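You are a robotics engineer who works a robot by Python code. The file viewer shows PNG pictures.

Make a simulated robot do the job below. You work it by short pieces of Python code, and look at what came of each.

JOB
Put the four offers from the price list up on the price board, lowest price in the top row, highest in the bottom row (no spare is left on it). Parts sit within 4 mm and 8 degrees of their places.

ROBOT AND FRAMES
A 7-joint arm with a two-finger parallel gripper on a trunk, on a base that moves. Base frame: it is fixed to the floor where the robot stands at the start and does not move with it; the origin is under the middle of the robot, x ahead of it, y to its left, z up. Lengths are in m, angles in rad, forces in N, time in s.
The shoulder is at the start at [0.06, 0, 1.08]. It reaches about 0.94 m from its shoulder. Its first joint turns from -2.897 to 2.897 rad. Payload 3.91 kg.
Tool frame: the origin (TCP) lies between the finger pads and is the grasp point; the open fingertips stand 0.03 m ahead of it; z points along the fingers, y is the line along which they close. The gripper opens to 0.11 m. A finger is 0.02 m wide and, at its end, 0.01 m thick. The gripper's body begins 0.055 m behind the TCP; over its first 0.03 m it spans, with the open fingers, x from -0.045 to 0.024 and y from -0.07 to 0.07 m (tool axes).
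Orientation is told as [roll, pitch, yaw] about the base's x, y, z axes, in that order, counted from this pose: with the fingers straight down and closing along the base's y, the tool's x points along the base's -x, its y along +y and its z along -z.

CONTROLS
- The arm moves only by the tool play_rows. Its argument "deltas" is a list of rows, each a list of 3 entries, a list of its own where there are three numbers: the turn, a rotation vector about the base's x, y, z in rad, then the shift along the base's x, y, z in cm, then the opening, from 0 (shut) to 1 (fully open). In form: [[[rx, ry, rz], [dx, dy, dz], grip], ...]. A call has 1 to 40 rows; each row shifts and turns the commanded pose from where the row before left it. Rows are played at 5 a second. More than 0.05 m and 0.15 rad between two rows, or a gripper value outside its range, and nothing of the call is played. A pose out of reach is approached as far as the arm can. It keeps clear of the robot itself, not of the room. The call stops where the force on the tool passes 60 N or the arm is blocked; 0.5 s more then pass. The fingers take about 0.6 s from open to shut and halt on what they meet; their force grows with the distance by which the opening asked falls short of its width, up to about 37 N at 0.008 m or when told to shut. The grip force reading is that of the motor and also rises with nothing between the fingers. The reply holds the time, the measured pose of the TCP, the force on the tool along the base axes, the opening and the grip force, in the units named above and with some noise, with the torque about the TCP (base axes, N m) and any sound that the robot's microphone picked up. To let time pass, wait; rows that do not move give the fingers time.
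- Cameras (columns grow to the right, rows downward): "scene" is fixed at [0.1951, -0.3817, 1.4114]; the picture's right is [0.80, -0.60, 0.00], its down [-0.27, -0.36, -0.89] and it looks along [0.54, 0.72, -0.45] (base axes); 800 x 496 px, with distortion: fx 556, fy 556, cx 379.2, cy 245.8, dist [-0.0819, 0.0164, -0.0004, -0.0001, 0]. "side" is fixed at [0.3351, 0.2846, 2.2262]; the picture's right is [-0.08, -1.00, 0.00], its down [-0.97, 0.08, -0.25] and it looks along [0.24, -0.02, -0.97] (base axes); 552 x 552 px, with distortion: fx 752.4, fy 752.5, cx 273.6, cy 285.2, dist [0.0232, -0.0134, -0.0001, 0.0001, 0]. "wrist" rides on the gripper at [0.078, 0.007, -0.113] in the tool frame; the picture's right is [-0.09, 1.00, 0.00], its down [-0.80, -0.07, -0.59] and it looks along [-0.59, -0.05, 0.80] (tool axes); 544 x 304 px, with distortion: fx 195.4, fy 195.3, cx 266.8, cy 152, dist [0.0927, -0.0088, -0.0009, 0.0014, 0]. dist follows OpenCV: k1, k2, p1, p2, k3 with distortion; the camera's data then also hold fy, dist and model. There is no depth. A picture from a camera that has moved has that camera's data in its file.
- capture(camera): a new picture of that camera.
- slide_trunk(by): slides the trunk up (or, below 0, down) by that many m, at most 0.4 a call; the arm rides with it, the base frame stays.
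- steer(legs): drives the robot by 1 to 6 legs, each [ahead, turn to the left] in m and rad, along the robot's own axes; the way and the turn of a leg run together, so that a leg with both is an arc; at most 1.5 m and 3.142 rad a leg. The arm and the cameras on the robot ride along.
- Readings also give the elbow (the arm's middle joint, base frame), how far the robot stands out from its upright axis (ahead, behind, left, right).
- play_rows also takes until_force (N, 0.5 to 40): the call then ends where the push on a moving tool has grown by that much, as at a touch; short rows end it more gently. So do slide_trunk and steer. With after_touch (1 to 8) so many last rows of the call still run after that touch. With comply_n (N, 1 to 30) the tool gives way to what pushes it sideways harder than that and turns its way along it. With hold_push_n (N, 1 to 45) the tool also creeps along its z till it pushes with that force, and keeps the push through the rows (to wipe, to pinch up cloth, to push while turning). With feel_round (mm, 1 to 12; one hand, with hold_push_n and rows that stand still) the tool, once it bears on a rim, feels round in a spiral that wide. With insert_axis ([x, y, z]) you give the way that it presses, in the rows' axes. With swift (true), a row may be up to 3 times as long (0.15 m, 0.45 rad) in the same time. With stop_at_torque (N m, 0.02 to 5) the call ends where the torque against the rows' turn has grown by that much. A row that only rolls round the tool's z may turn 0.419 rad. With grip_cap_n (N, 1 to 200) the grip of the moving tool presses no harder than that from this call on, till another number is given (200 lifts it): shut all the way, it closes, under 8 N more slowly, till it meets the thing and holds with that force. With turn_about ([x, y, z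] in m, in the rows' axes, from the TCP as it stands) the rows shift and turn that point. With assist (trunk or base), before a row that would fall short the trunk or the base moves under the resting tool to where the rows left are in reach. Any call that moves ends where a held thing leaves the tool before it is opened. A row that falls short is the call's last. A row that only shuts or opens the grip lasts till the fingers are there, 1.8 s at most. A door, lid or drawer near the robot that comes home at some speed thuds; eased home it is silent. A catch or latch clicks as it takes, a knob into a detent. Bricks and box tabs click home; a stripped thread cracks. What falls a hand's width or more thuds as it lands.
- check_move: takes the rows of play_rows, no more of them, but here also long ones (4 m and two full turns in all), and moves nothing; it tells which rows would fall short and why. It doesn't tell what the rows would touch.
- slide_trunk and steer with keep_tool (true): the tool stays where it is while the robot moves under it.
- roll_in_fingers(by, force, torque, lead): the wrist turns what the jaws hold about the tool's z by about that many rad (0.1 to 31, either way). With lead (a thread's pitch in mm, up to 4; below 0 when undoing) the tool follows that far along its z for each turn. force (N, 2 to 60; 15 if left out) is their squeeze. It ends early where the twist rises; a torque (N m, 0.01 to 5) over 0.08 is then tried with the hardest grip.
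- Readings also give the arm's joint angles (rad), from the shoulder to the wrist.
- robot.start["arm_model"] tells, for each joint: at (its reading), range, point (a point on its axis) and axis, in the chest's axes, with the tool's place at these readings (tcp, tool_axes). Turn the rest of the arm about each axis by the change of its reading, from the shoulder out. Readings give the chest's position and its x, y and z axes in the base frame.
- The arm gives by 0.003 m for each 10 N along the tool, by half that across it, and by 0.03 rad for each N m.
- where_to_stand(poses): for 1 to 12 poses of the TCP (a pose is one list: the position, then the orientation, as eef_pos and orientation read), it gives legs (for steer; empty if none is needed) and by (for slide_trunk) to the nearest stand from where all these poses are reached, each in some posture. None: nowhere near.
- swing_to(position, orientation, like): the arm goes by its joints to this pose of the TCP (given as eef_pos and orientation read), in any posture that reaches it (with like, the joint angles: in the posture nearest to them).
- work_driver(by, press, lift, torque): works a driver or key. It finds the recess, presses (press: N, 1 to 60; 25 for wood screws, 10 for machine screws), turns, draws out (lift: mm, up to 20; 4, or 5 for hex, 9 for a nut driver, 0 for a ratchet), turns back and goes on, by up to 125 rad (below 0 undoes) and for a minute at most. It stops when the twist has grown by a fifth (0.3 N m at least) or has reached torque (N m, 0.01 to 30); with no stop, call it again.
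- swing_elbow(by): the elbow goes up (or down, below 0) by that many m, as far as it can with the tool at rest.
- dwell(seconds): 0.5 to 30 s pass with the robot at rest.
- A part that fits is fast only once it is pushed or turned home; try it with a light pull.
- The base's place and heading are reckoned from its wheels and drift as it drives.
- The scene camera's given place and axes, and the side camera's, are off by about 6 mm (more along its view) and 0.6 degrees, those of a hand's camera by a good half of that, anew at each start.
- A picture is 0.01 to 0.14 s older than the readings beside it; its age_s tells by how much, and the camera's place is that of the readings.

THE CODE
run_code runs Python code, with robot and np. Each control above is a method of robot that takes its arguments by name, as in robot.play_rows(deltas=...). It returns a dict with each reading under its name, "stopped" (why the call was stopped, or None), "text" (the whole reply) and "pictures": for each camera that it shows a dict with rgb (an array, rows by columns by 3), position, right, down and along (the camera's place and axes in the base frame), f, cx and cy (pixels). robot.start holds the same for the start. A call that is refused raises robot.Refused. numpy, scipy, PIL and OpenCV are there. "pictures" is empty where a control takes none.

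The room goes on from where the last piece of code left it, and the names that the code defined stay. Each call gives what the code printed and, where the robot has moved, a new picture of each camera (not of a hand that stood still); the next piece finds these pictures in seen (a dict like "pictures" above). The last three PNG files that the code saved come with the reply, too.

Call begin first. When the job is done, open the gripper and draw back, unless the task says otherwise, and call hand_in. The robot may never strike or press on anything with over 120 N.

Request:
begin()

```text
The code runs in /workdir/runs/start0.
clock: 0.0
eef_pos: [0.4114, -0.012, 1.2623]
orientation: [0.0, 0.0, 0.0]
contact_force: [-0.8, -0.2, 0.8]
wrist_torque: [-0.01, 0.03, -0.05]
finger_gap: 0.1099
grip_force: 0.1
joint angles: [0.22, -0.101, 0.168, 1.765, 0.017, 1.478, -0.054]
elbow: [0.0602, 0.0068, 1.4604]
trunk travel left (down, up): [-0.525, 0.085]
robot x, y, heading: [0.0037, 0.0031, -0.001]
stands out: [0.457, 0.25, 0.258, 0.258]
chest position: [0.0, -0.0003, 1.08]
chest axes: [[1.0, 0.0, 0.0], [0.0, 1.0, -0.0001], [0.0, 0.0001, 1.0]]
at 0 s; pictures: scene, wrist, side
```

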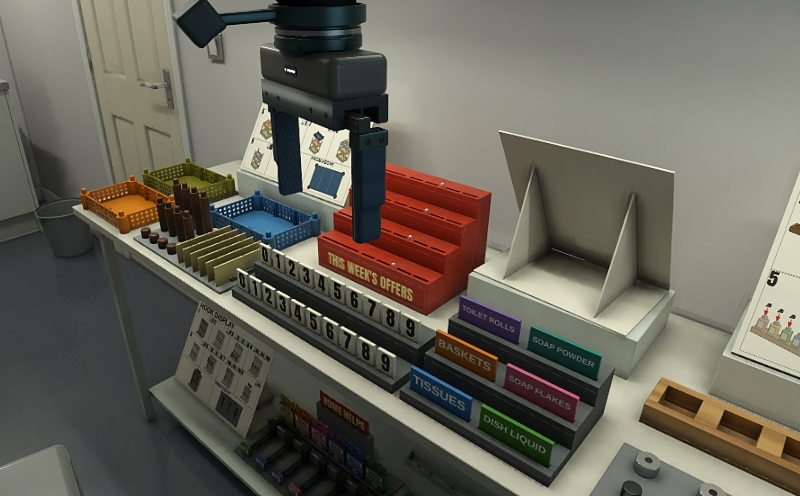

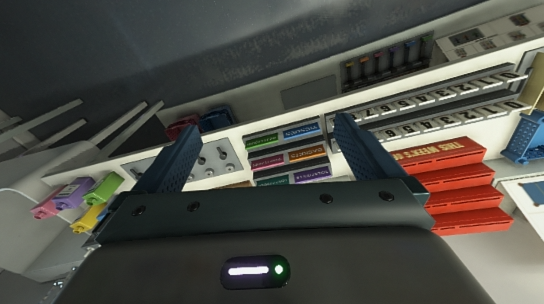

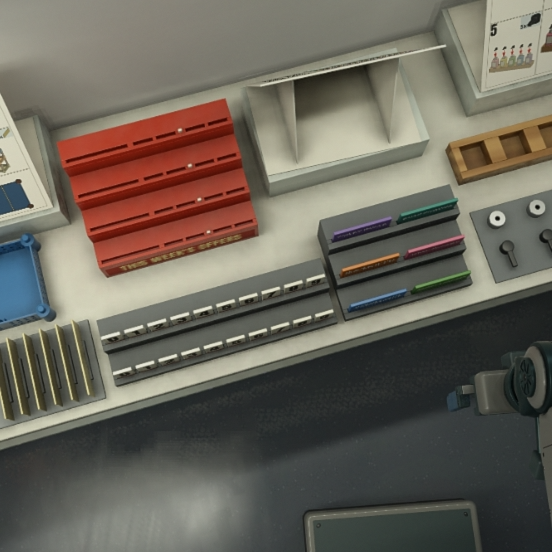

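```python
import cv2, json
from PIL import Image
st=robot.start
print({k:v for k,v in st.items() if k not in('pictures','text')})
for n,p in st['pictures'].items():
    print(n,{k:v for k,v in p.items() if k!='rgb'})
def save(p,name,s=2,box=None):
    im=Image.fromarray(np.asarray(p['rgb'] if isinstance(p,dict) else p).astype(np.uint8))
    if box: im=im.crop(box)
    im=im.resize((int(im.width*s),int(im.height*s)),Image.LANCZOS); im.save(name)
save(st['pictures']['scene'],'a.png',3,(220,120,700,496))
save(st['pictures']['side'],'b.png',3,(30,20,500,420))
save(st['pictures']['wrist'],'c.png',3)
```

```text
{'stopped': None, 'clock': 0.0, 'eef_pos': [0.4114, -0.012, 1.2623], 'orientation': [0.0, 0.0, 0.0], 'contact_force': [-0.8, -0.2, 0.8], 'wrist_torque': [-0.01, 0.03, -0.05], 'finger_gap': 0.1099, 'grip_force': 0.1, 'joint angles': [0.22, -0.101, 0.168, 1.765, 0.017, 1.478, -0.054], 'elbow': [0.0602, 0.0068, 1.4604], 'trunk travel left (down, up)': [-0.525, 0.085], 'robot x, y, heading': [0.0037, 0.0031, -0.001], 'stands out': [0.457, 0.25, 0.258, 0.258], 'chest position': [0.0, -0.0003, 1.08], 'chest axes': [[1.0, 0.0, 0.0], [0.0, 1.0, -0.0001], [0.0, 0.0001, 1.0]], 'arm_model': {'at': [0.21939, -0.1014, 0.1679, 1.76383, 0.0171, 1.47777, -0.05323], 'range': [[-2.86234, 2.86234], [-1.46608, 2.05949], [-2.56563, 2.56563], [0.03491, 2.56563], [-2.86234, 2.86234], [-2.00713, 2.00713], [-3.00197, 3.00197]], 'point': [[0.06, -0.0001, -0.1599], [0.06, -0.0001, 0.0001], [0.0487, 0.0024, 0.1135], [0.06, 0.0064, 0.3819], [0.1749, 0.0008, 0.4091], [0.4115, -0.012, 0.387], [0.4115, -0.0119, 0.317]], 'axis': [[0.0, 0.0001, -1.0], [0.2176, 0.976, 0.0001], [-0.0988, 0.022, 0.9949], [0.0523, 0.9985, -0.0169], [0.9942, -0.0536, -0.0928], [0.0539, 0.9985, 0.0001], [0.0002, 0.0001, -1.0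]], 'slides': [False, False, False, False, False, False, False], 'tcp': [0.4115, -0.0119, 0.182], 'tool_axes': [[-1.0, 0.0006, -0.0002], [0.0006, 1.0, 0.0001], [0.0002, 0.0001, -1.0]]}}
scene {'position': array([ 0.1951, -0.3817,  1.4114]), 'right': array([ 0.8007, -0.5991,  0.    ]), 'down': array([-0.2686, -0.359 , -0.8938]), 'along': array([ 0.5355,  0.7157, -0.4484]), 'f': 556.0, 'cx': 379.2, 'cy': 245.8, 'fy': 556.0, 'dist': array([-0.0819,  0.0164, -0.0004, -0.0001,  0.    ]), 'model': 'radial', 'age_s': 0.02}
wrist {'position': array([ 0.3327, -0.0049,  1.3754]), 'right': array([8.99e-02, 9.96e-01, 6.00e-04]), 'down': array([ 0.8009, -0.0726,  0.5943]), 'along': array([ 0.592 , -0.0529, -0.8042]), 'f': 195.4, 'cx': 266.8, 'cy': 152.0, 'fy': 195.3, 'dist': array([ 0.0927, -0.0088, -0.0009,  0.0014,  0.    ]), 'model': 'radial', 'age_s': 0.02}
side {'position': array([0.3351, 0.2846, 2.2262]), 'right': array([-0.0783, -0.9969,  0.    ]), 'down': array([-0.9665,  0.0759, -0.2452]), 'along': array([ 0.2444, -0.0192, -0.9695]), 'f': 752.4, 'cx': 273.6, 'cy': 285.2, 'fy': 752.5, 'dist': array([ 0.0232, -0.0134, -0.0001,  0.0001,  0.    ]), 'model': 'radial', 'age_s': 0.023}
at 0 s; pictures: a.png, b.png, c.png
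```

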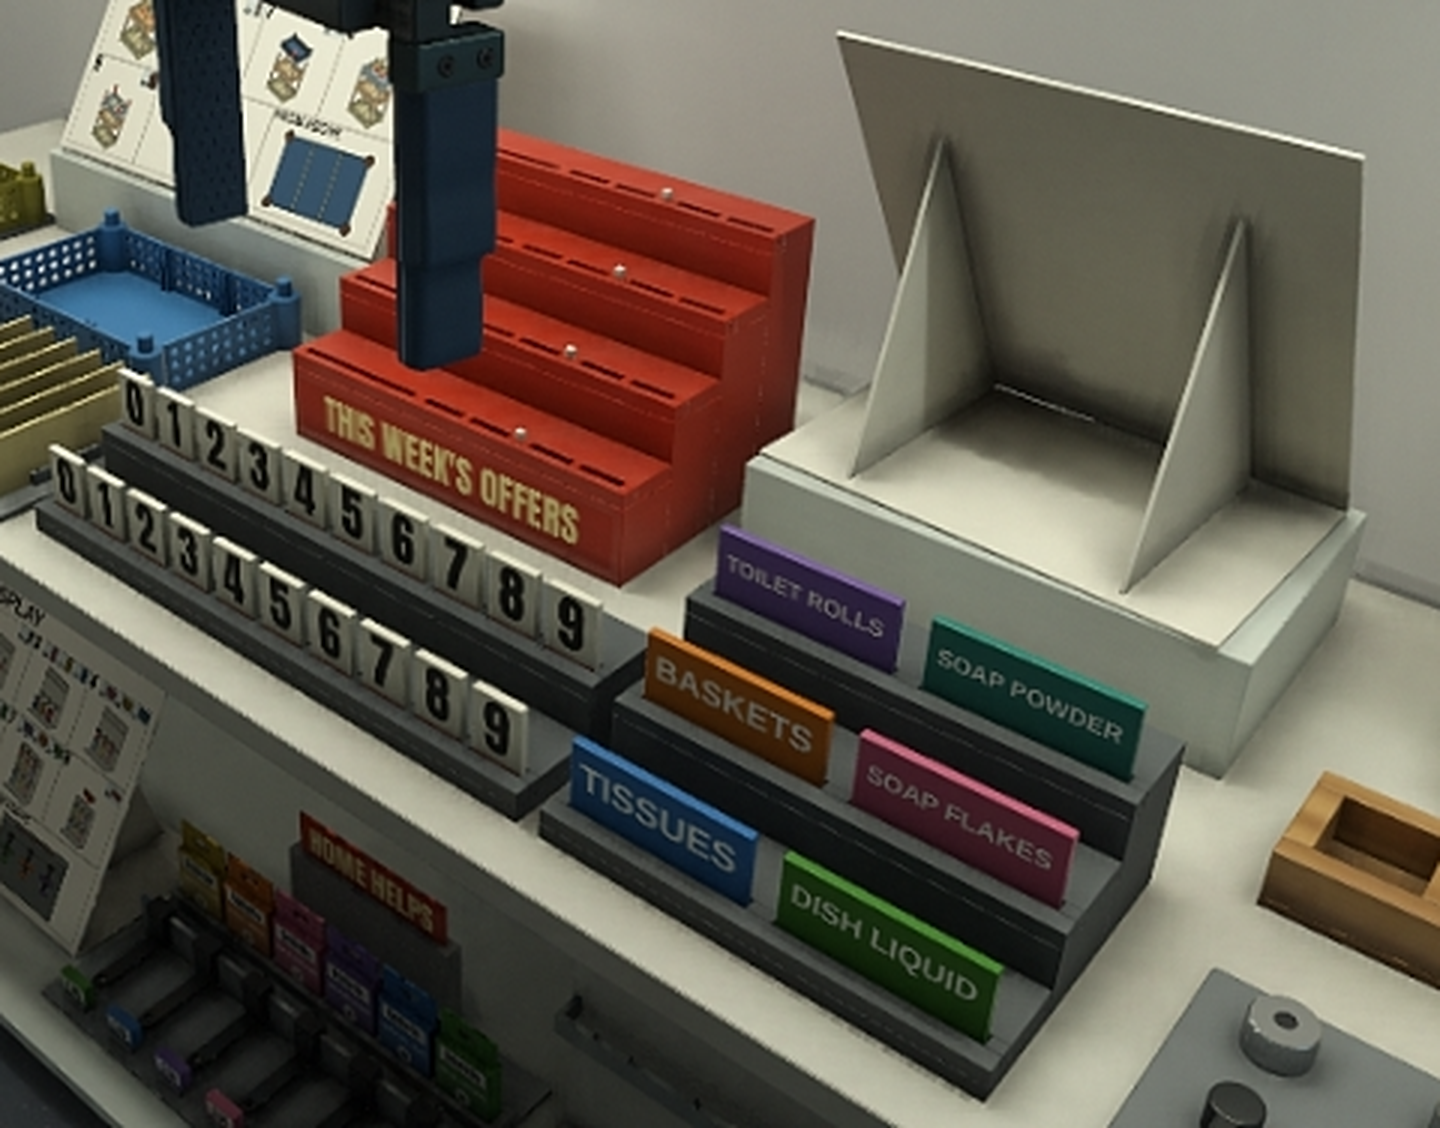

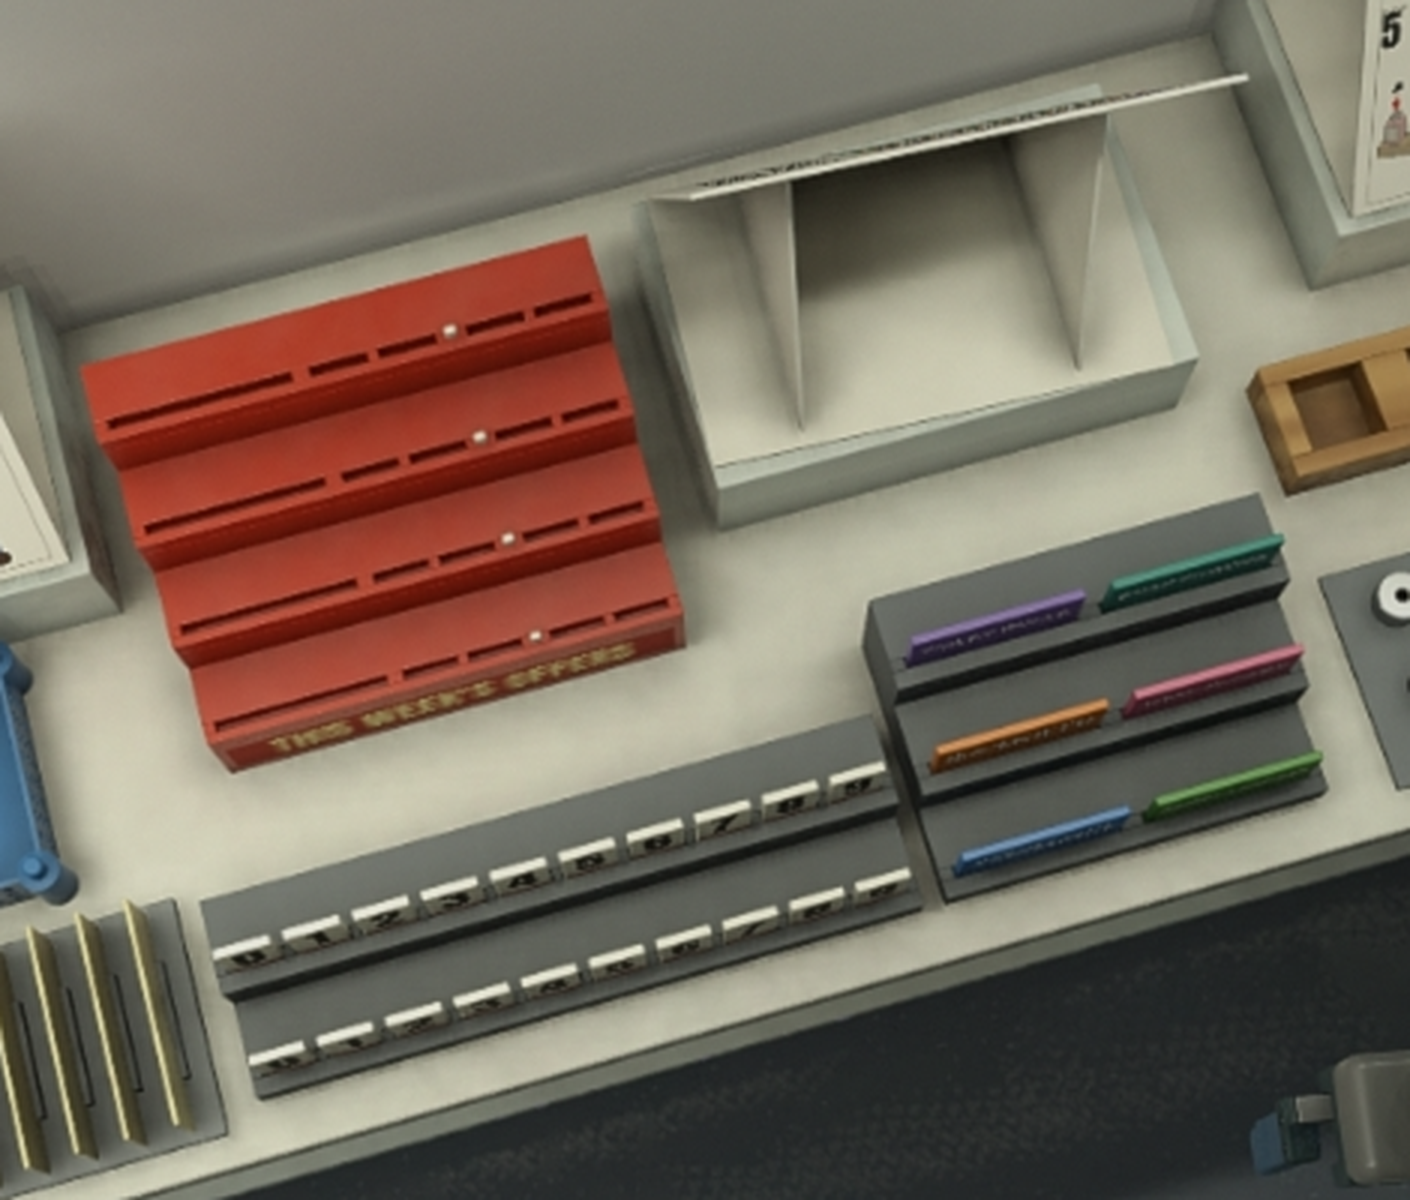

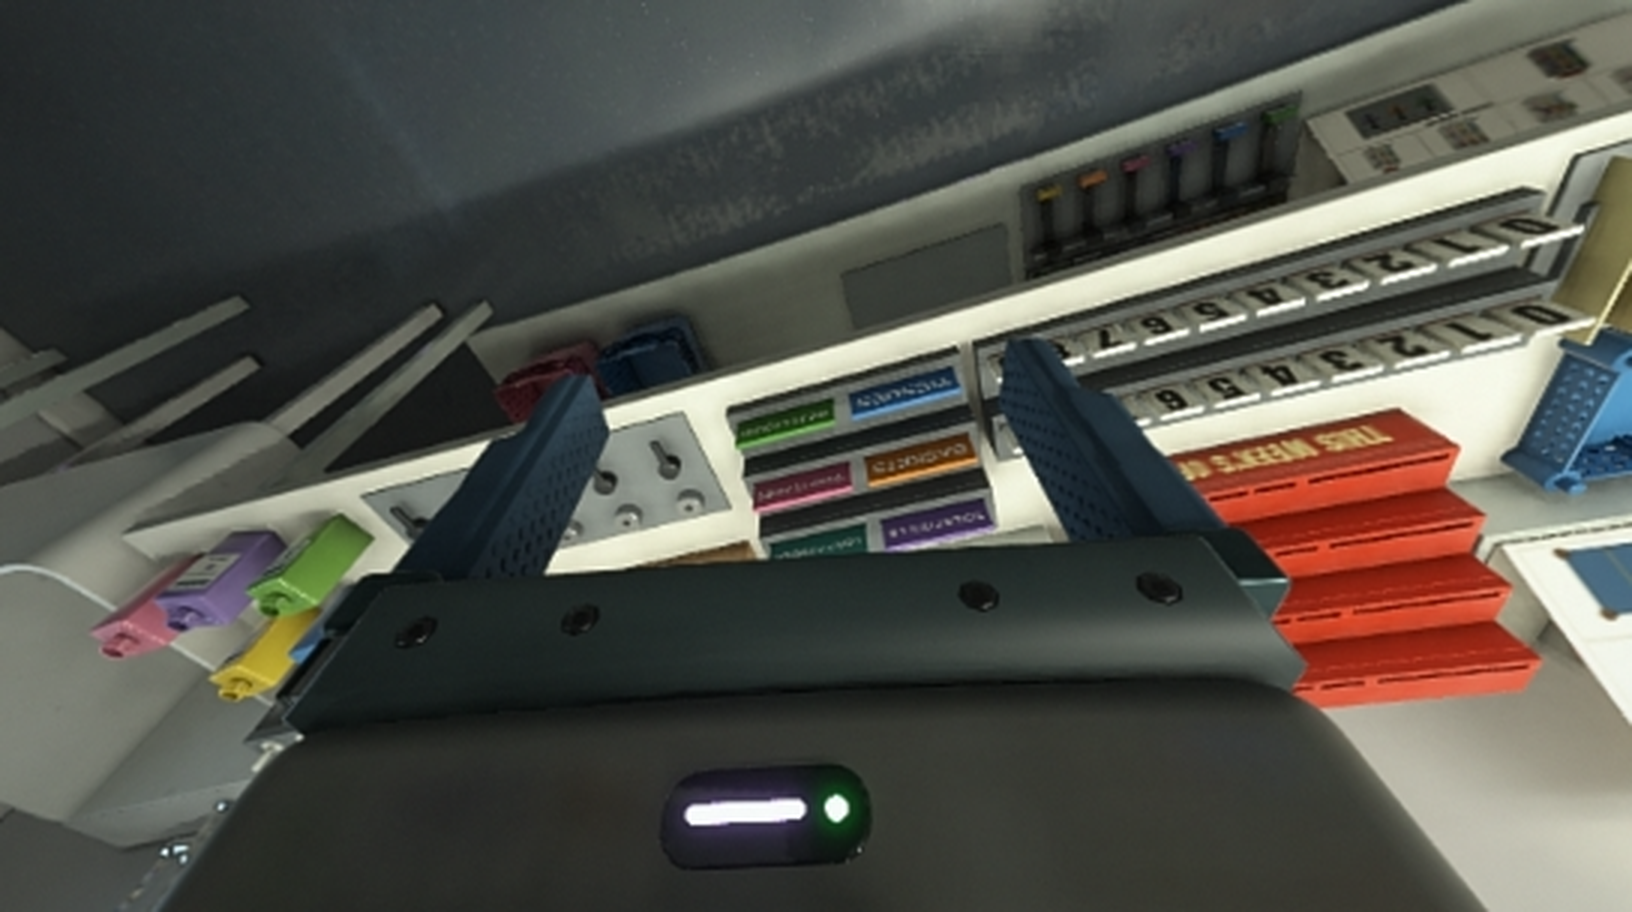

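```python
from scipy.spatial.transform import Rotation as Rot
from scipy.optimize import least_squares
np.set_printoptions(precision=4,suppress=True,linewidth=150)
def Kd(p): return np.array([[p['f'],0,p['cx']],[0,p.get('fy',p['f']),p['cy']],[0,0,1.]]),np.array(p['dist'],float)
def Rc(p):
    M=np.array([p['right'],p['down'],p['along']],float).T
    u,s,vt=np.linalg.svd(M); return u@vt
def ray(p,uv):
    K,d=Kd(p)
    x=cv2.undistortPointsIter(np.array([[uv]],float),K,d,None,None,(cv2.TERM_CRITERIA_COUNT|cv2.TERM_CRITERIA_EPS,100,1e-10))[0,0]
    v=Rc(p)@np.array([x[0],x[1],1.]); return np.array(p['position'],float),v/np.linalg.norm(v)
def proj(p,X):
    K,d=Kd(p); X=np.atleast_2d(np.array(X,float))
    Xc=(X-np.array(p['position']))@Rc(p)
    return cv2.projectPoints(Xc,np.zeros(3),np.zeros(3),K,d)[0][:,0]
def tri(obs):
    A=np.zeros((3,3));b=np.zeros(3);rs=[ray(p,uv) for p,uv in obs]
    for o,v in rs:
        M=np.eye(3)-np.outer(v,v);A+=M;b+=M@o
    X=np.linalg.solve(A,b)
    return X,[np.linalg.norm(np.cross(X-o,v)) for o,v in rs]
def onz(p,uv,z):
    o,v=ray(p,uv); return o+v*(z-o[2])/v[2]
def unz(uv,s,off): return ((uv[0]+.5)/s-.5+off[0],(uv[1]+.5)/s-.5+off[1])
S0=st['pictures']['scene'];D0=st['pictures']['side'];W0=st['pictures']['wrist']
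pts={'dot4':((521,434),(535,636)),'dot3':((571,351),(508,538)),'dot2':((620,271),(480,437)),'dot1':((667,194),(450,330)),
'red_tbr':((815,219),(586,236)),'red_bfr':((620,585),(686,646)),'red_tfl':((294,352),(212,744)),'red_tfr':((625,493),(684,617)),
'stand_tl':((838,34),(692,197)),'stand_tr':((1364,157),(1248,77)),'box_tfl':((747,463),(716,487)),'box_tfr':((1252,666),(1198,358)),
'box_bfr':((1220,777),(1178,405)),
'purple_tl':((722,527),(912,640)),'purple_tr':((905,601),(1085,594)),'green_tr':((1002,963),(1321,756)),'blue_tl':((574,740),(957,855)),
'd9f_tr':((527,704),(909,872)),'d0f_tl':((52,447),(250,1060)),'d9b_tr':((601,598),(883,765)),'d0b_tl':((121,370),(214,952))}
P={}
for k,(a,b) in pts.items():
    X,e=tri([(S0,unz(a,3,(220,120))),(D0,unz(b,3,(30,20)))]);P[k]=X;print(k,X,np.round(e,4))
```

```text
dot4 [0.7878 0.3703 0.8895] [0.0038 0.0038]
dot3 [0.8374 0.3803 0.9315] [0.0036 0.0036]
dot2 [0.8867 0.3902 0.973 ] [0.0038 0.0038]
dot1 [0.9369 0.4008 1.0137] [0.0035 0.0035]
red_tbr [0.9942 0.3176 1.0081] [0.0038 0.0038]
red_bfr [0.7967 0.277  0.8179] [0.0031 0.0031]
red_tfl [0.736  0.5726 0.8856] [0.0049 0.0049]
red_tfr [0.7947 0.2764 0.8864] [0.0046 0.0046]
stand_tl [0.9312 0.257  1.157 ] [0.0029 0.0029]
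stand_tr [ 0.9758 -0.0408  1.1573] [0.0012 0.0012]
box_tfl [0.8759 0.2506 0.8921] [0.0031 0.0031]
box_tfr [ 0.9388 -0.0637  0.8904] [0.0017 0.0017]
box_bfr [ 0.938  -0.064   0.8168] [0.0004 0.0004]
purple_tl [0.7469 0.1437 0.946 ] [0.0018 0.0018]
purple_tr [0.7675 0.0375 0.9478] [0.0026 0.0026]
green_tr [ 0.6731 -0.1075  0.8815] [0.0021 0.0021]
blue_tl [0.6298 0.1221 0.8747] [0.0018 0.0018]
d9f_tr [0.6215 0.1524 0.8819] [0.0034 0.0034]
d0f_tl [0.5397 0.5561 0.8794] [0.0045 0.0045]
d9b_tr [0.6806 0.1649 0.9161] [0.0031 0.0031]
d0b_tl [0.5999 0.5687 0.9133] [0.0042 0.0042]
at 0 s; pictures: none, as the robot has not moved
```

```python
a0=np.radians(11.4); nn=np.array([np.cos(a0),np.sin(a0),0]); uu=np.array([-np.sin(a0),np.cos(a0),0]); zz=np.array([0,0,1.])
def T(X): X=np.array(X); return np.array([X@nn,X@uu,X[2]])
for k in P: print(k,T(P[k]))
for nm,uv,z in [('edge1',(300,1140),.817),('edge2',(1300,855),.817),('wall1',(70,330),.817),('wall2',(1210,35),.817),('wall3',(600,190),.817),('boxbr',(1098,87),.891),('boxbl',(636,200),.891)]:
    print(nm,T(onz(D0,unz(uv,3,(30,20)),z)))
for nm,uv,z in [('standfoot_r',(1348,508),.893),('boxbr',(1366,514),.891),('wall',(1400,595),.817),('wall',(830,385),.817)]:
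    print(nm,T(onz(S0,unz(uv,3,(220,120)),z)))
save(S0,'a.png',2); save(D0,'b.png',2)
```

```text
dot4 [0.8455 0.2073 0.8895]
dot3 [0.8961 0.2073 0.9315]
dot2 [0.9463 0.2072 0.973 ]
dot1 [0.9977 0.2077 1.0137]
red_tbr [1.0374 0.1148 1.0081]
red_bfr [0.8357 0.1141 0.8179]
red_tfl [0.8347 0.4158 0.8856]
red_tfr [0.8337 0.1138 0.8864]
stand_tl [0.9636 0.0679 1.157 ]
stand_tr [ 0.9485 -0.2328  1.1573]
box_tfl [0.9082 0.0725 0.8921]
box_tfr [ 0.9077 -0.2479  0.8904]
box_bfr [ 0.9068 -0.2481  0.8168]
purple_tl [ 0.7606 -0.0067  0.946 ]
purple_tr [ 0.7597 -0.1149  0.9478]
green_tr [ 0.6386 -0.2384  0.8815]
blue_tl [ 0.6415 -0.0048  0.8747]
d9f_tr [0.6393 0.0266 0.8819]
d0f_tl [0.639  0.4385 0.8794]
d9b_tr [0.6997 0.0272 0.9161]
d0b_tl [0.7005 0.4389 0.9133]
edge1 [0.5897 0.4325 0.817 ]
edge2 [ 0.5911 -0.2234  0.817 ]
wall1 [1.1638 0.4572 0.817 ]
wall2 [ 1.1655 -0.3582  0.817 ]
wall3 [1.1673 0.0845 0.817 ]
boxbr [ 1.1084 -0.2449  0.891 ]
boxbl [1.1129 0.0705 0.891 ]
standfoot_r [ 1.1088 -0.2388  0.893 ]
boxbr [ 1.1127 -0.2489  0.891 ]
wall [ 1.1627 -0.2736  0.817 ]
wall [1.1758 0.1619 0.817 ]
at 0 s; pictures: a.png, b.png
```

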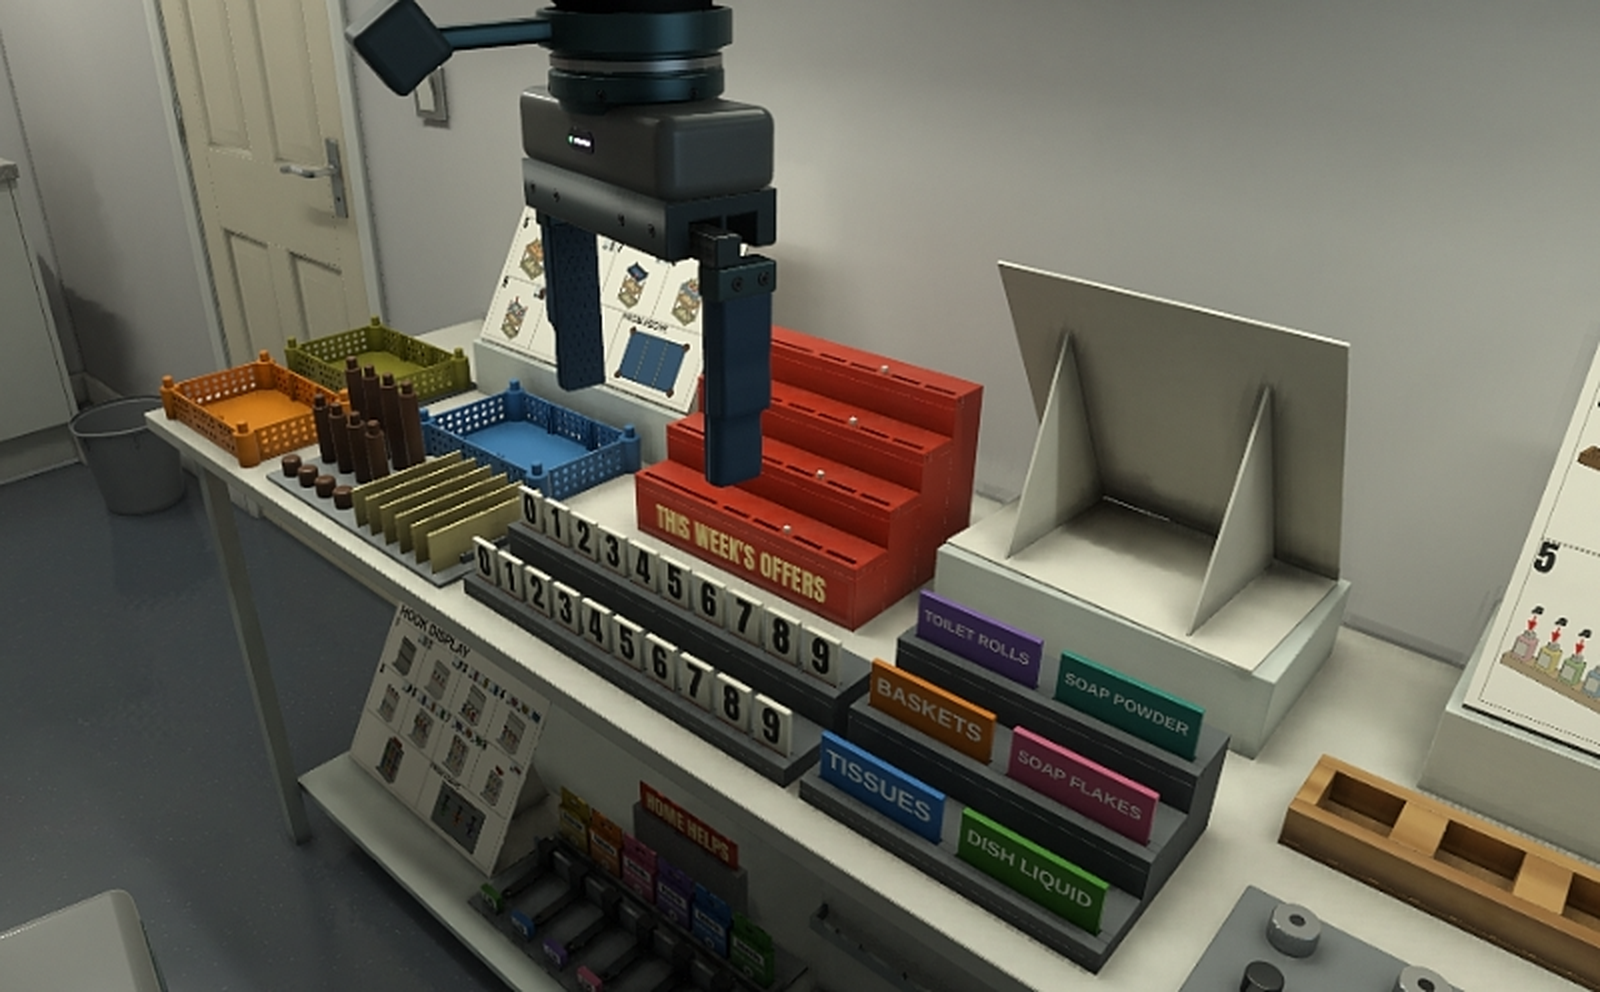

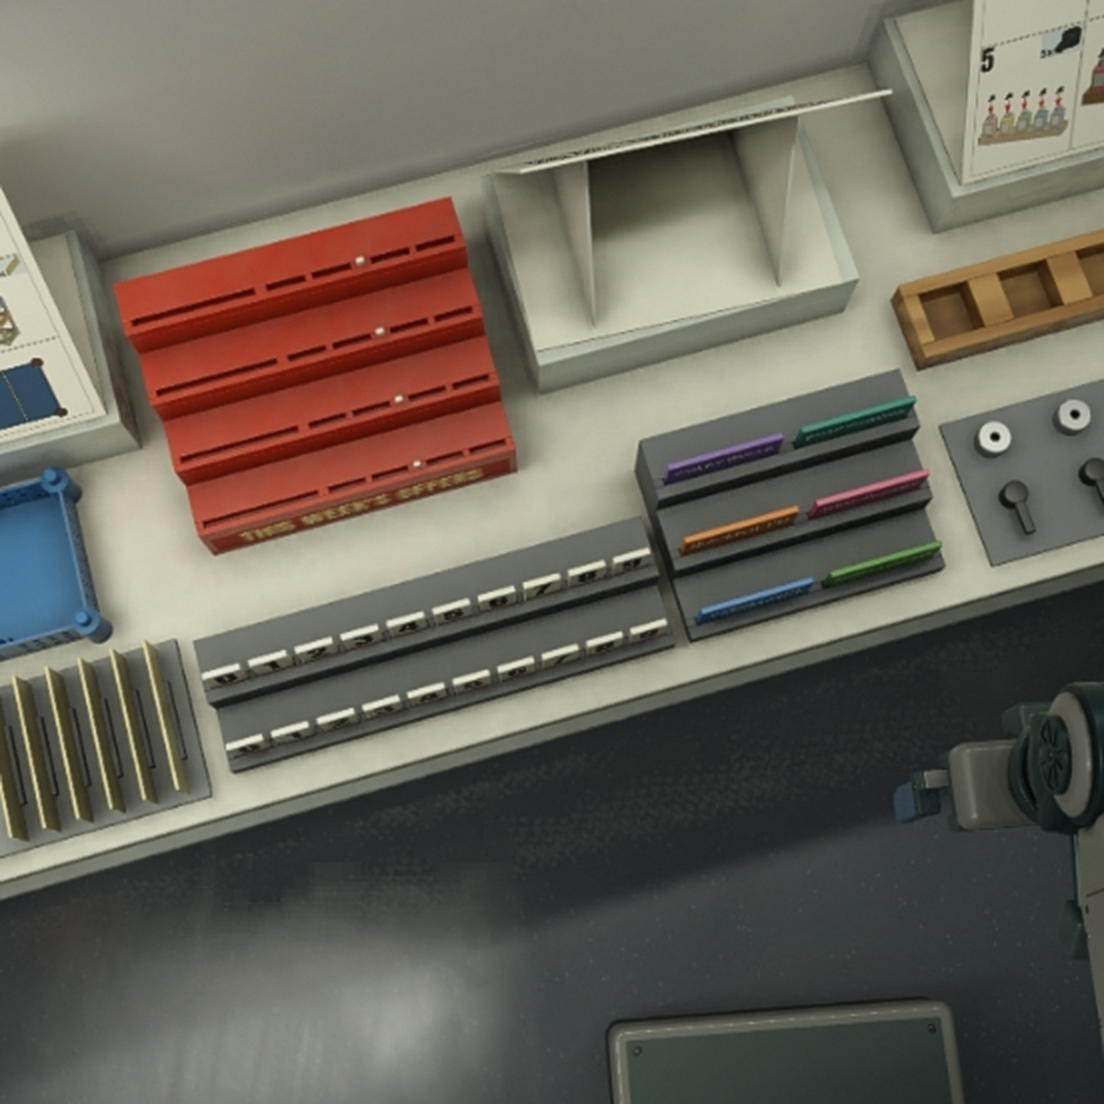

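```python
def show(r,keys=('stopped','clock','eef_pos','orientation','contact_force','wrist_torque','finger_gap','grip_force','joint angles','elbow','robot x, y, heading','chest position')):
    print({k:r.get(k) for k in keys})
r=robot.slide_trunk(by=0.07); show(r)
r=robot.steer(legs=[[0,0.199],[0.28,0]]); print(r['text'])
```

```text
{'stopped': None, 'clock': 1.4, 'eef_pos': [0.4128, -0.0118, 1.3306], 'orientation': [0.0, 0.0, 0.0], 'contact_force': [-0.3, -0.5, -0.2], 'wrist_torque': [-0.01, 0.02, 0.0], 'finger_gap': 0.1099, 'grip_force': 0.1, 'joint angles': [0.218, -0.101, 0.168, 1.765, 0.017, 1.477, -0.052], 'elbow': [0.0586, 0.0098, 1.53], 'robot x, y, heading': [0.0037, 0.0031, -0.001], 'chest position': [0.0008, 0.0009, 1.1485]}
clock: 4.6
eef_pos: [0.6803, 0.1217, 1.3328]
orientation: [0.0, 0.001, 0.194]
contact_force: [-0.7, -0.2, 0.1]
wrist_torque: [0.01, 0.02, 0.0]
finger_gap: 0.1099
grip_force: 0.1
joint angles: [0.218, -0.101, 0.168, 1.763, 0.017, 1.48, -0.052]
elbow: [0.3341, 0.0717, 1.5317]
trunk travel left (down, up): [-0.595, 0.015]
robot x, y, heading: [0.2759, 0.0585, 0.197]
stands out: [0.456, 0.252, 0.258, 0.258]
chest position: [0.2747, 0.0534, 1.1493]
chest axes: [[0.9811, 0.1934, 0.0002], [-0.1934, 0.9811, -0.0001], [-0.0002, 0.0, 1.0]]
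at 5 s; pictures: scene, wrist, side
```

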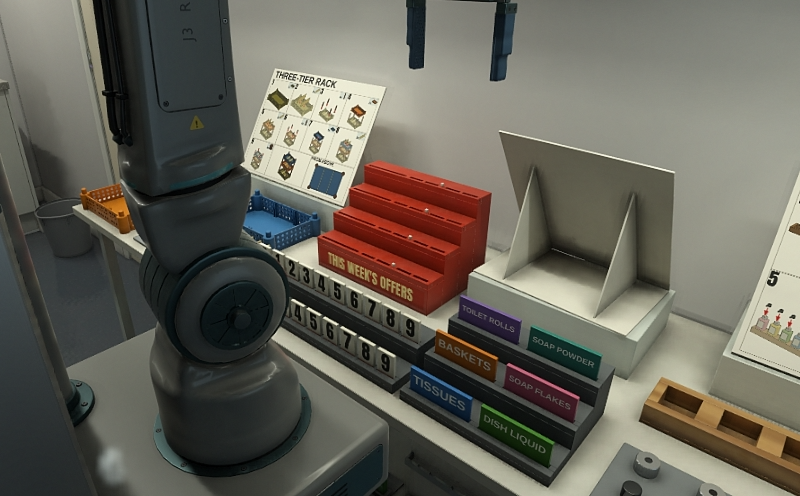

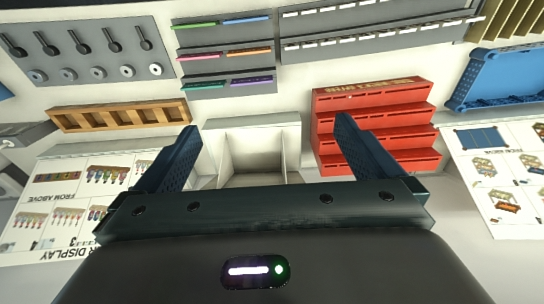

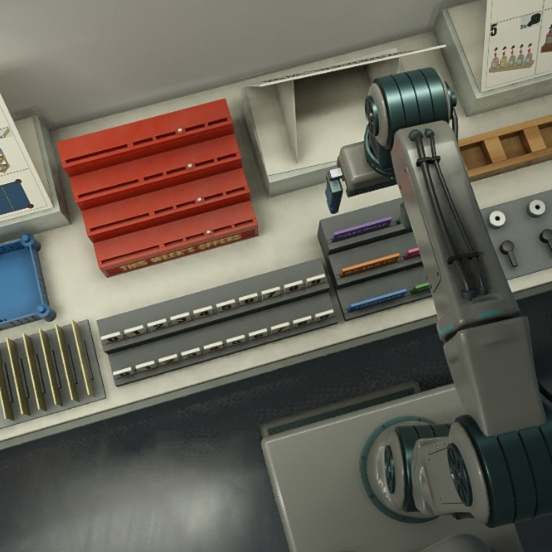

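```python
R0=np.diag([-1.,1,-1])
def Rori(o): return Rot.from_euler('xyz',o).as_matrix()@R0
def ori(R): return Rot.from_matrix(R@R0.T).as_euler('xyz')
def W(n,u,z): return n*nn+u*uu+z*zz
last=r; grip=1.0
def rows_between(p0,Ra,p1,Rb,g,step=0.03,astep=0.12,nmin=1):
    d=np.array(p1)-np.array(p0); rv=Rot.from_matrix(Rb@Ra.T).as_rotvec()
    n=max(nmin,int(np.ceil(np.linalg.norm(d)/step)),int(np.ceil(np.linalg.norm(rv)/astep)))
    return [[list(map(float,rv/n)),list(map(float,d/n*100)),float(g)] for _ in range(n)]
def path_rows(wps,g,p0=None,Ra=None,**kw):
    p0=np.array(last['eef_pos']) if p0 is None else p0
    Ra=Rori(last['orientation']) if Ra is None else Ra
    rows=[]
    for p,R in wps:
        rows+=rows_between(p0,Ra,p,R,g,**kw); p0=np.array(p);Ra=R
    return rows
def Ryaw(y): return Rori([0,0,y])
for sgn in (1,-1):
    rows=path_rows([(W(0.75,-0.05,1.3),Ryaw(a0+sgn*1.45)),(W(0.85,-0.083,1.27),Ryaw(a0+sgn*2.9)),(W(1.02,-0.083,1.24),Ryaw(a0+sgn*2.9))],1.0,step=0.04,astep=0.14)
    print(sgn,len(rows),robot.check_move(deltas=rows)['text'])
```

```text
1 27 would fall short: row 27 (row 27: joint 7 at its end (1 is at the shoulder); short by 0.014 m and 0.0 rad; no clear posture reaches the last pose from here; it does with the base 0.1 m ahead and 0.0 to the left; it does with the tool turned by [0.349, -0.384, 0.0] rad about the base axes; with assist the robot looks for a place from which the rows are in reach)
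-1 27 would fall short: row 27 (row 27: the arm is stretched; short by 0.014 m and 0.0 rad; no clear posture reaches the last pose from here; it does with the base 0.1 m ahead and 0.0 to the left; it does with the tool turned by [0.227, -0.471, 0.0] rad about the base axes; with assist the robot looks for a place from which the rows are in reach)
at 5 s; pictures: scene, wrist, side
```

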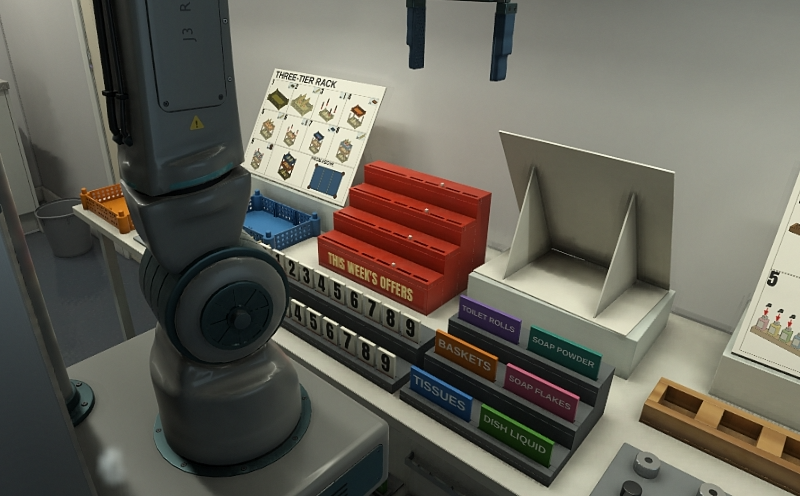

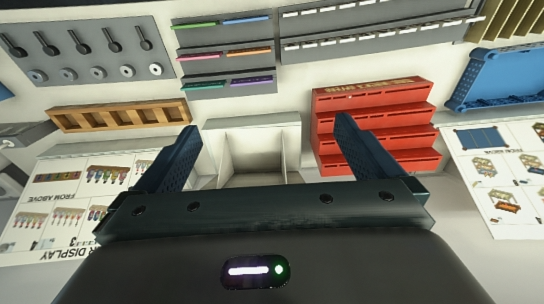

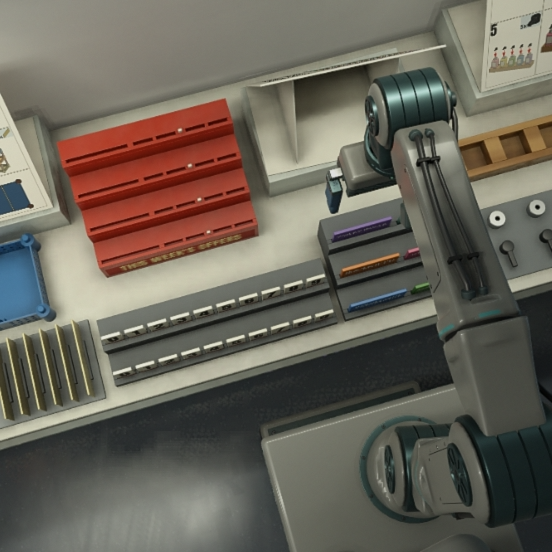

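```python
def play(rows,**kw):
    global last
    for i in range(0,len(rows),40):
        last=robot.play_rows(deltas=rows[i:i+40],**kw)
        if last['stopped']: print('STOPPED',last['stopped']); break
    return last
rows=path_rows([(W(0.75,-0.05,1.3),Ryaw(a0-1.45)),(W(0.85,-0.083,1.27),Ryaw(a0-3.0)),(W(0.995,-0.083,1.235),Ryaw(a0-3.0))],1.0,step=0.03,astep=0.14)
r=play(rows); print(r['text'], list(r['pictures']))
p=robot.capture(camera='wrist'); print(p.keys()); p=p['pictures']['wrist']
save(p,'a.png',4,(120,0,420,200))
```

```text
clock: 10.6
eef_pos: [0.9923, 0.1156, 1.2341]
orientation: [-0.003, -0.002, -2.801]
contact_force: [0.0, -0.6, 0.3]
wrist_torque: [0.03, 0.0, 0.02]
finger_gap: 0.1099
grip_force: 0.1
joint angles: [0.112, 0.88, -0.019, 0.578, 0.016, 1.686, 2.873]
elbow: [0.6489, 0.0937, 1.3607]
joints allow a turn about the tool's z of: [0.175, -6.109]
trunk travel left (down, up): [-0.595, 0.015]
robot x, y, heading: [0.276, 0.0585, 0.197]
stands out: [0.817, 0.252, 0.258, 0.258]
chest position: [0.2748, 0.0533, 1.1492]
chest axes: [[0.9811, 0.1933, 0.0002], [-0.1933, 0.9811, 0.0], [-0.0002, -0.0001, 1.0]] []
dict_keys(['stopped', 'text', 'taken', 'pictures'])
at 11 s; pictures: scene, wrist, side, a.png
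```

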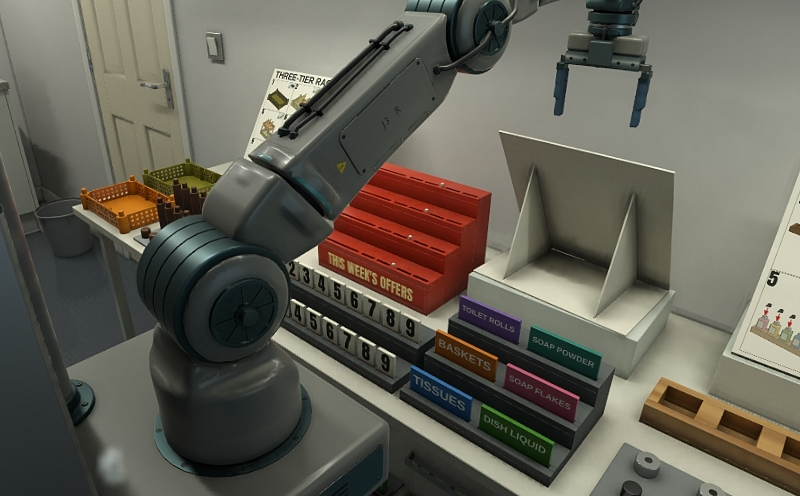

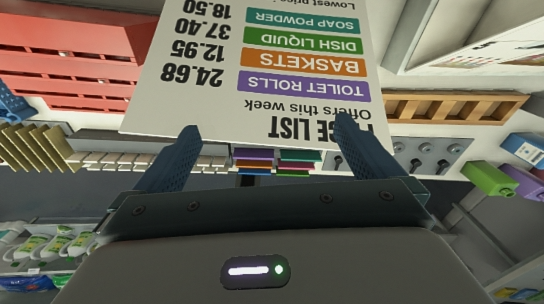

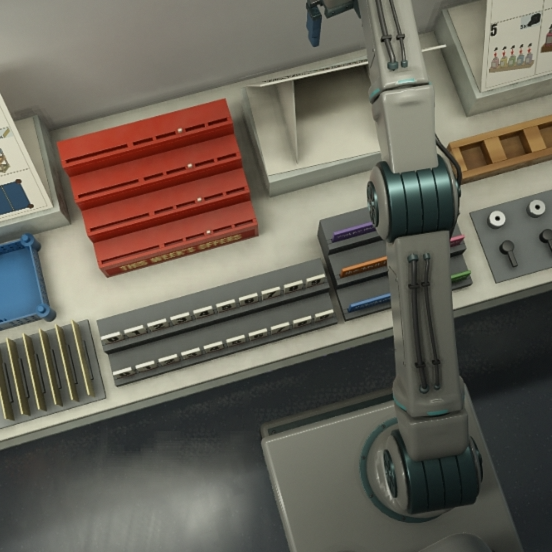

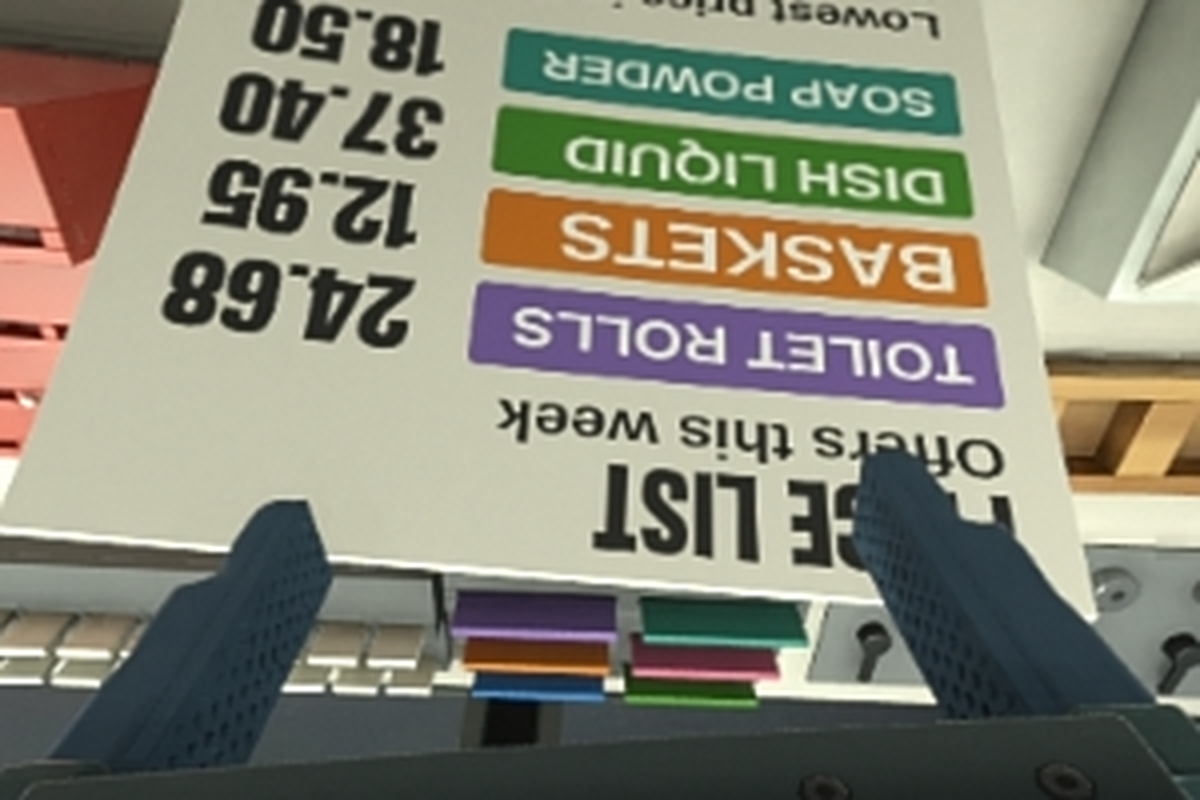

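```python
Rt=Rot.from_rotvec(-0.30*uu).as_matrix()@Ryaw(a0-3.0)
print(Rt[:,2])
rows=path_rows([(W(1.055,-0.075,1.19),Rt)],1.0,step=0.015,astep=0.06)
print(robot.check_move(deltas=rows)['text'])
r=play(rows); show(r)
def cap(c='wrist'): return robot.capture(camera=c)['pictures'][c]
p=cap(); save(np.ascontiguousarray(p['rgb'][::-1,::-1]),'a.png',4,(110,100,430,304))
```

```text
[ 0.2897  0.0584 -0.9553]
every row is in reach
{'stopped': None, 'clock': 12.2, 'eef_pos': [1.0494, 0.1353, 1.1893], 'orientation': [0.046, 0.3, -2.795], 'contact_force': [-0.2, 0.2, 0.3], 'wrist_torque': [0.0, -0.01, 0.01], 'finger_gap': 0.1099, 'grip_force': 0.0, 'joint angles': [0.099, 0.831, -0.014, 0.826, 0.045, 1.185, 2.878], 'elbow': [0.6401, 0.0953, 1.3766], 'robot x, y, heading': [0.276, 0.0585, 0.197], 'chest position': [0.275, 0.0534, 1.1492]}
at 12 s; pictures: scene, wrist, side, a.png
```

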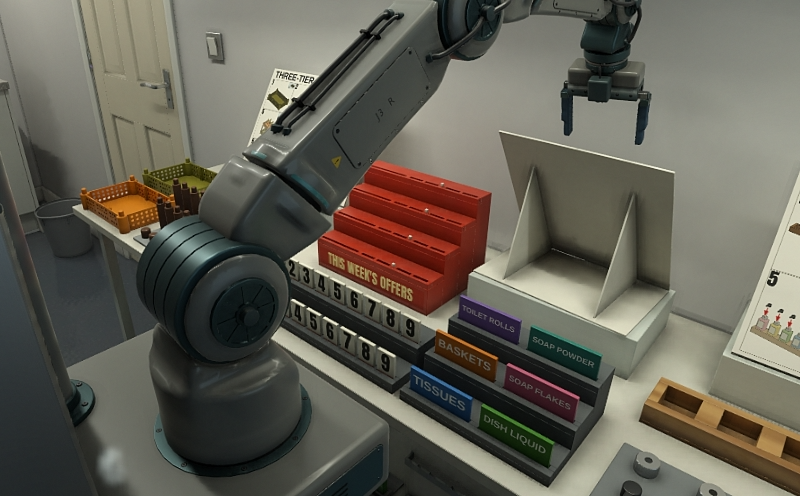

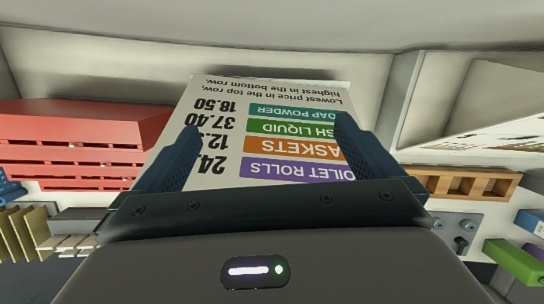

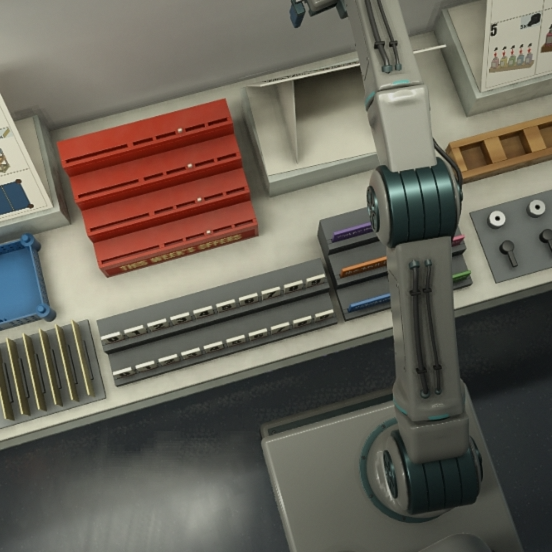

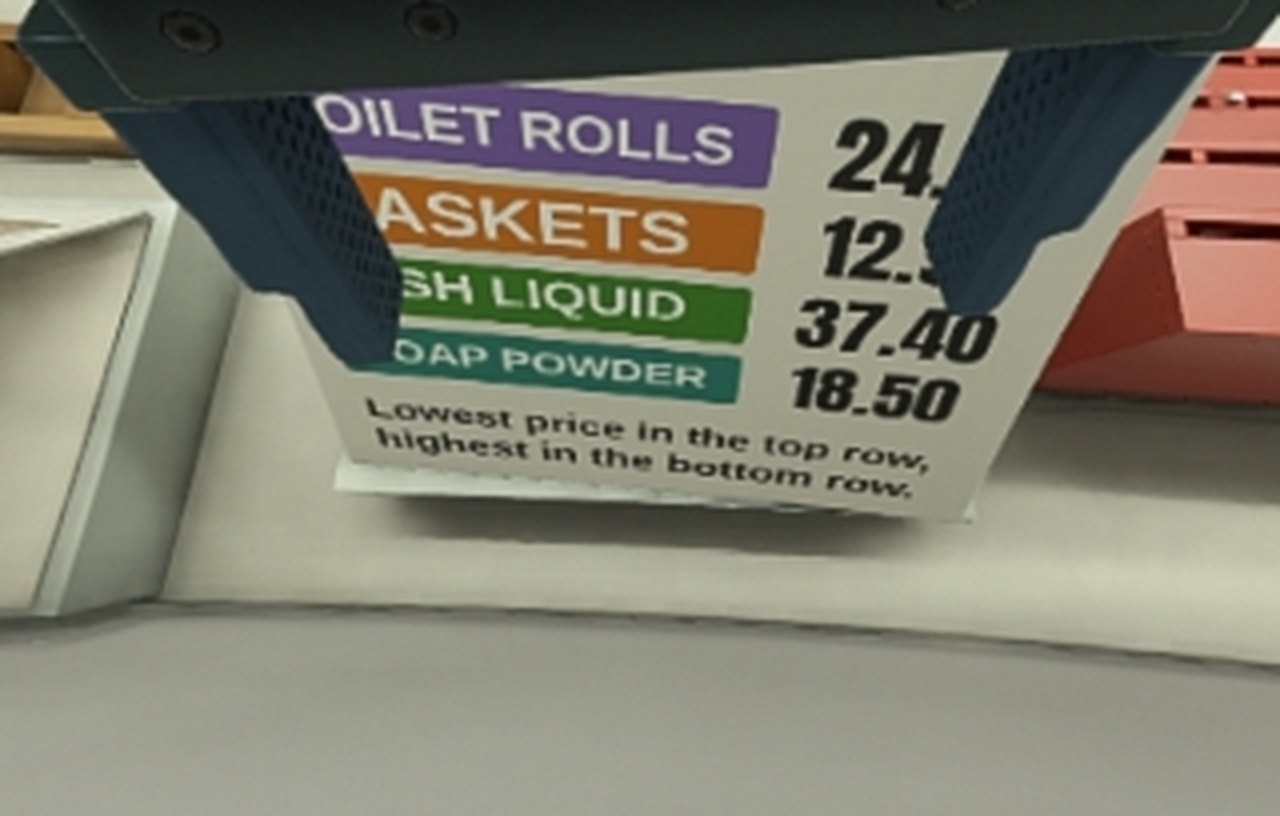

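```python
Rt=Rot.from_rotvec(-0.1*uu).as_matrix()@Ryaw(a0-3.0)
r=play(path_rows([(W(1.01,-0.05,1.23),Rt)],1.0,step=0.015,astep=0.06)); show(r)
p=cap(); save(np.ascontiguousarray(p['rgb'][::-1,::-1]),'a.png',4,(110,130,430,304))
r=play(path_rows([(W(0.85,-0.05,1.28),Ryaw(a0-3.0)),(W(0.75,-0.02,1.28),Ryaw(a0-1.57))],1.0,step=0.03,astep=0.14)); print(r['text'])
```

```text
{'stopped': None, 'clock': 13.7, 'eef_pos': [1.0003, 0.1513, 1.2304], 'orientation': [0.019, 0.097, -2.801], 'contact_force': [0.1, 0.2, 0.0], 'wrist_torque': [0.01, -0.01, 0.02], 'finger_gap': 0.1099, 'grip_force': 0.1, 'joint angles': [0.056, 0.819, -0.033, 0.712, 0.03, 1.513, 2.92], 'elbow': [0.6356, 0.1069, 1.3837], 'robot x, y, heading': [0.276, 0.0585, 0.199], 'chest position': [0.275, 0.0535, 1.1491]}
clock: 17.4
eef_pos: [0.7367, 0.1279, 1.2801]
orientation: [-0.003, 0.002, -1.369]
contact_force: [-0.4, 0.1, 0.3]
wrist_torque: [-0.02, -0.06, 0.01]
finger_gap: 0.1099
grip_force: 0.0
joint angles: [0.154, 0.059, 0.119, 1.74, -0.005, 1.344, 1.531]
elbow: [0.3936, 0.0722, 1.5274]
joints allow a turn about the tool's z of: [1.396, -4.538]
trunk travel left (down, up): [-0.595, 0.015]
robot x, y, heading: [0.276, 0.0585, 0.197]
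stands out: [0.539, 0.252, 0.258, 0.258]
chest position: [0.2748, 0.0534, 1.1497]
chest axes: [[0.9811, 0.1934, 0.0002], [-0.1934, 0.9811, -0.0001], [-0.0002, 0.0, 1.0]]
at 17 s; pictures: scene, wrist, side, a.png
```

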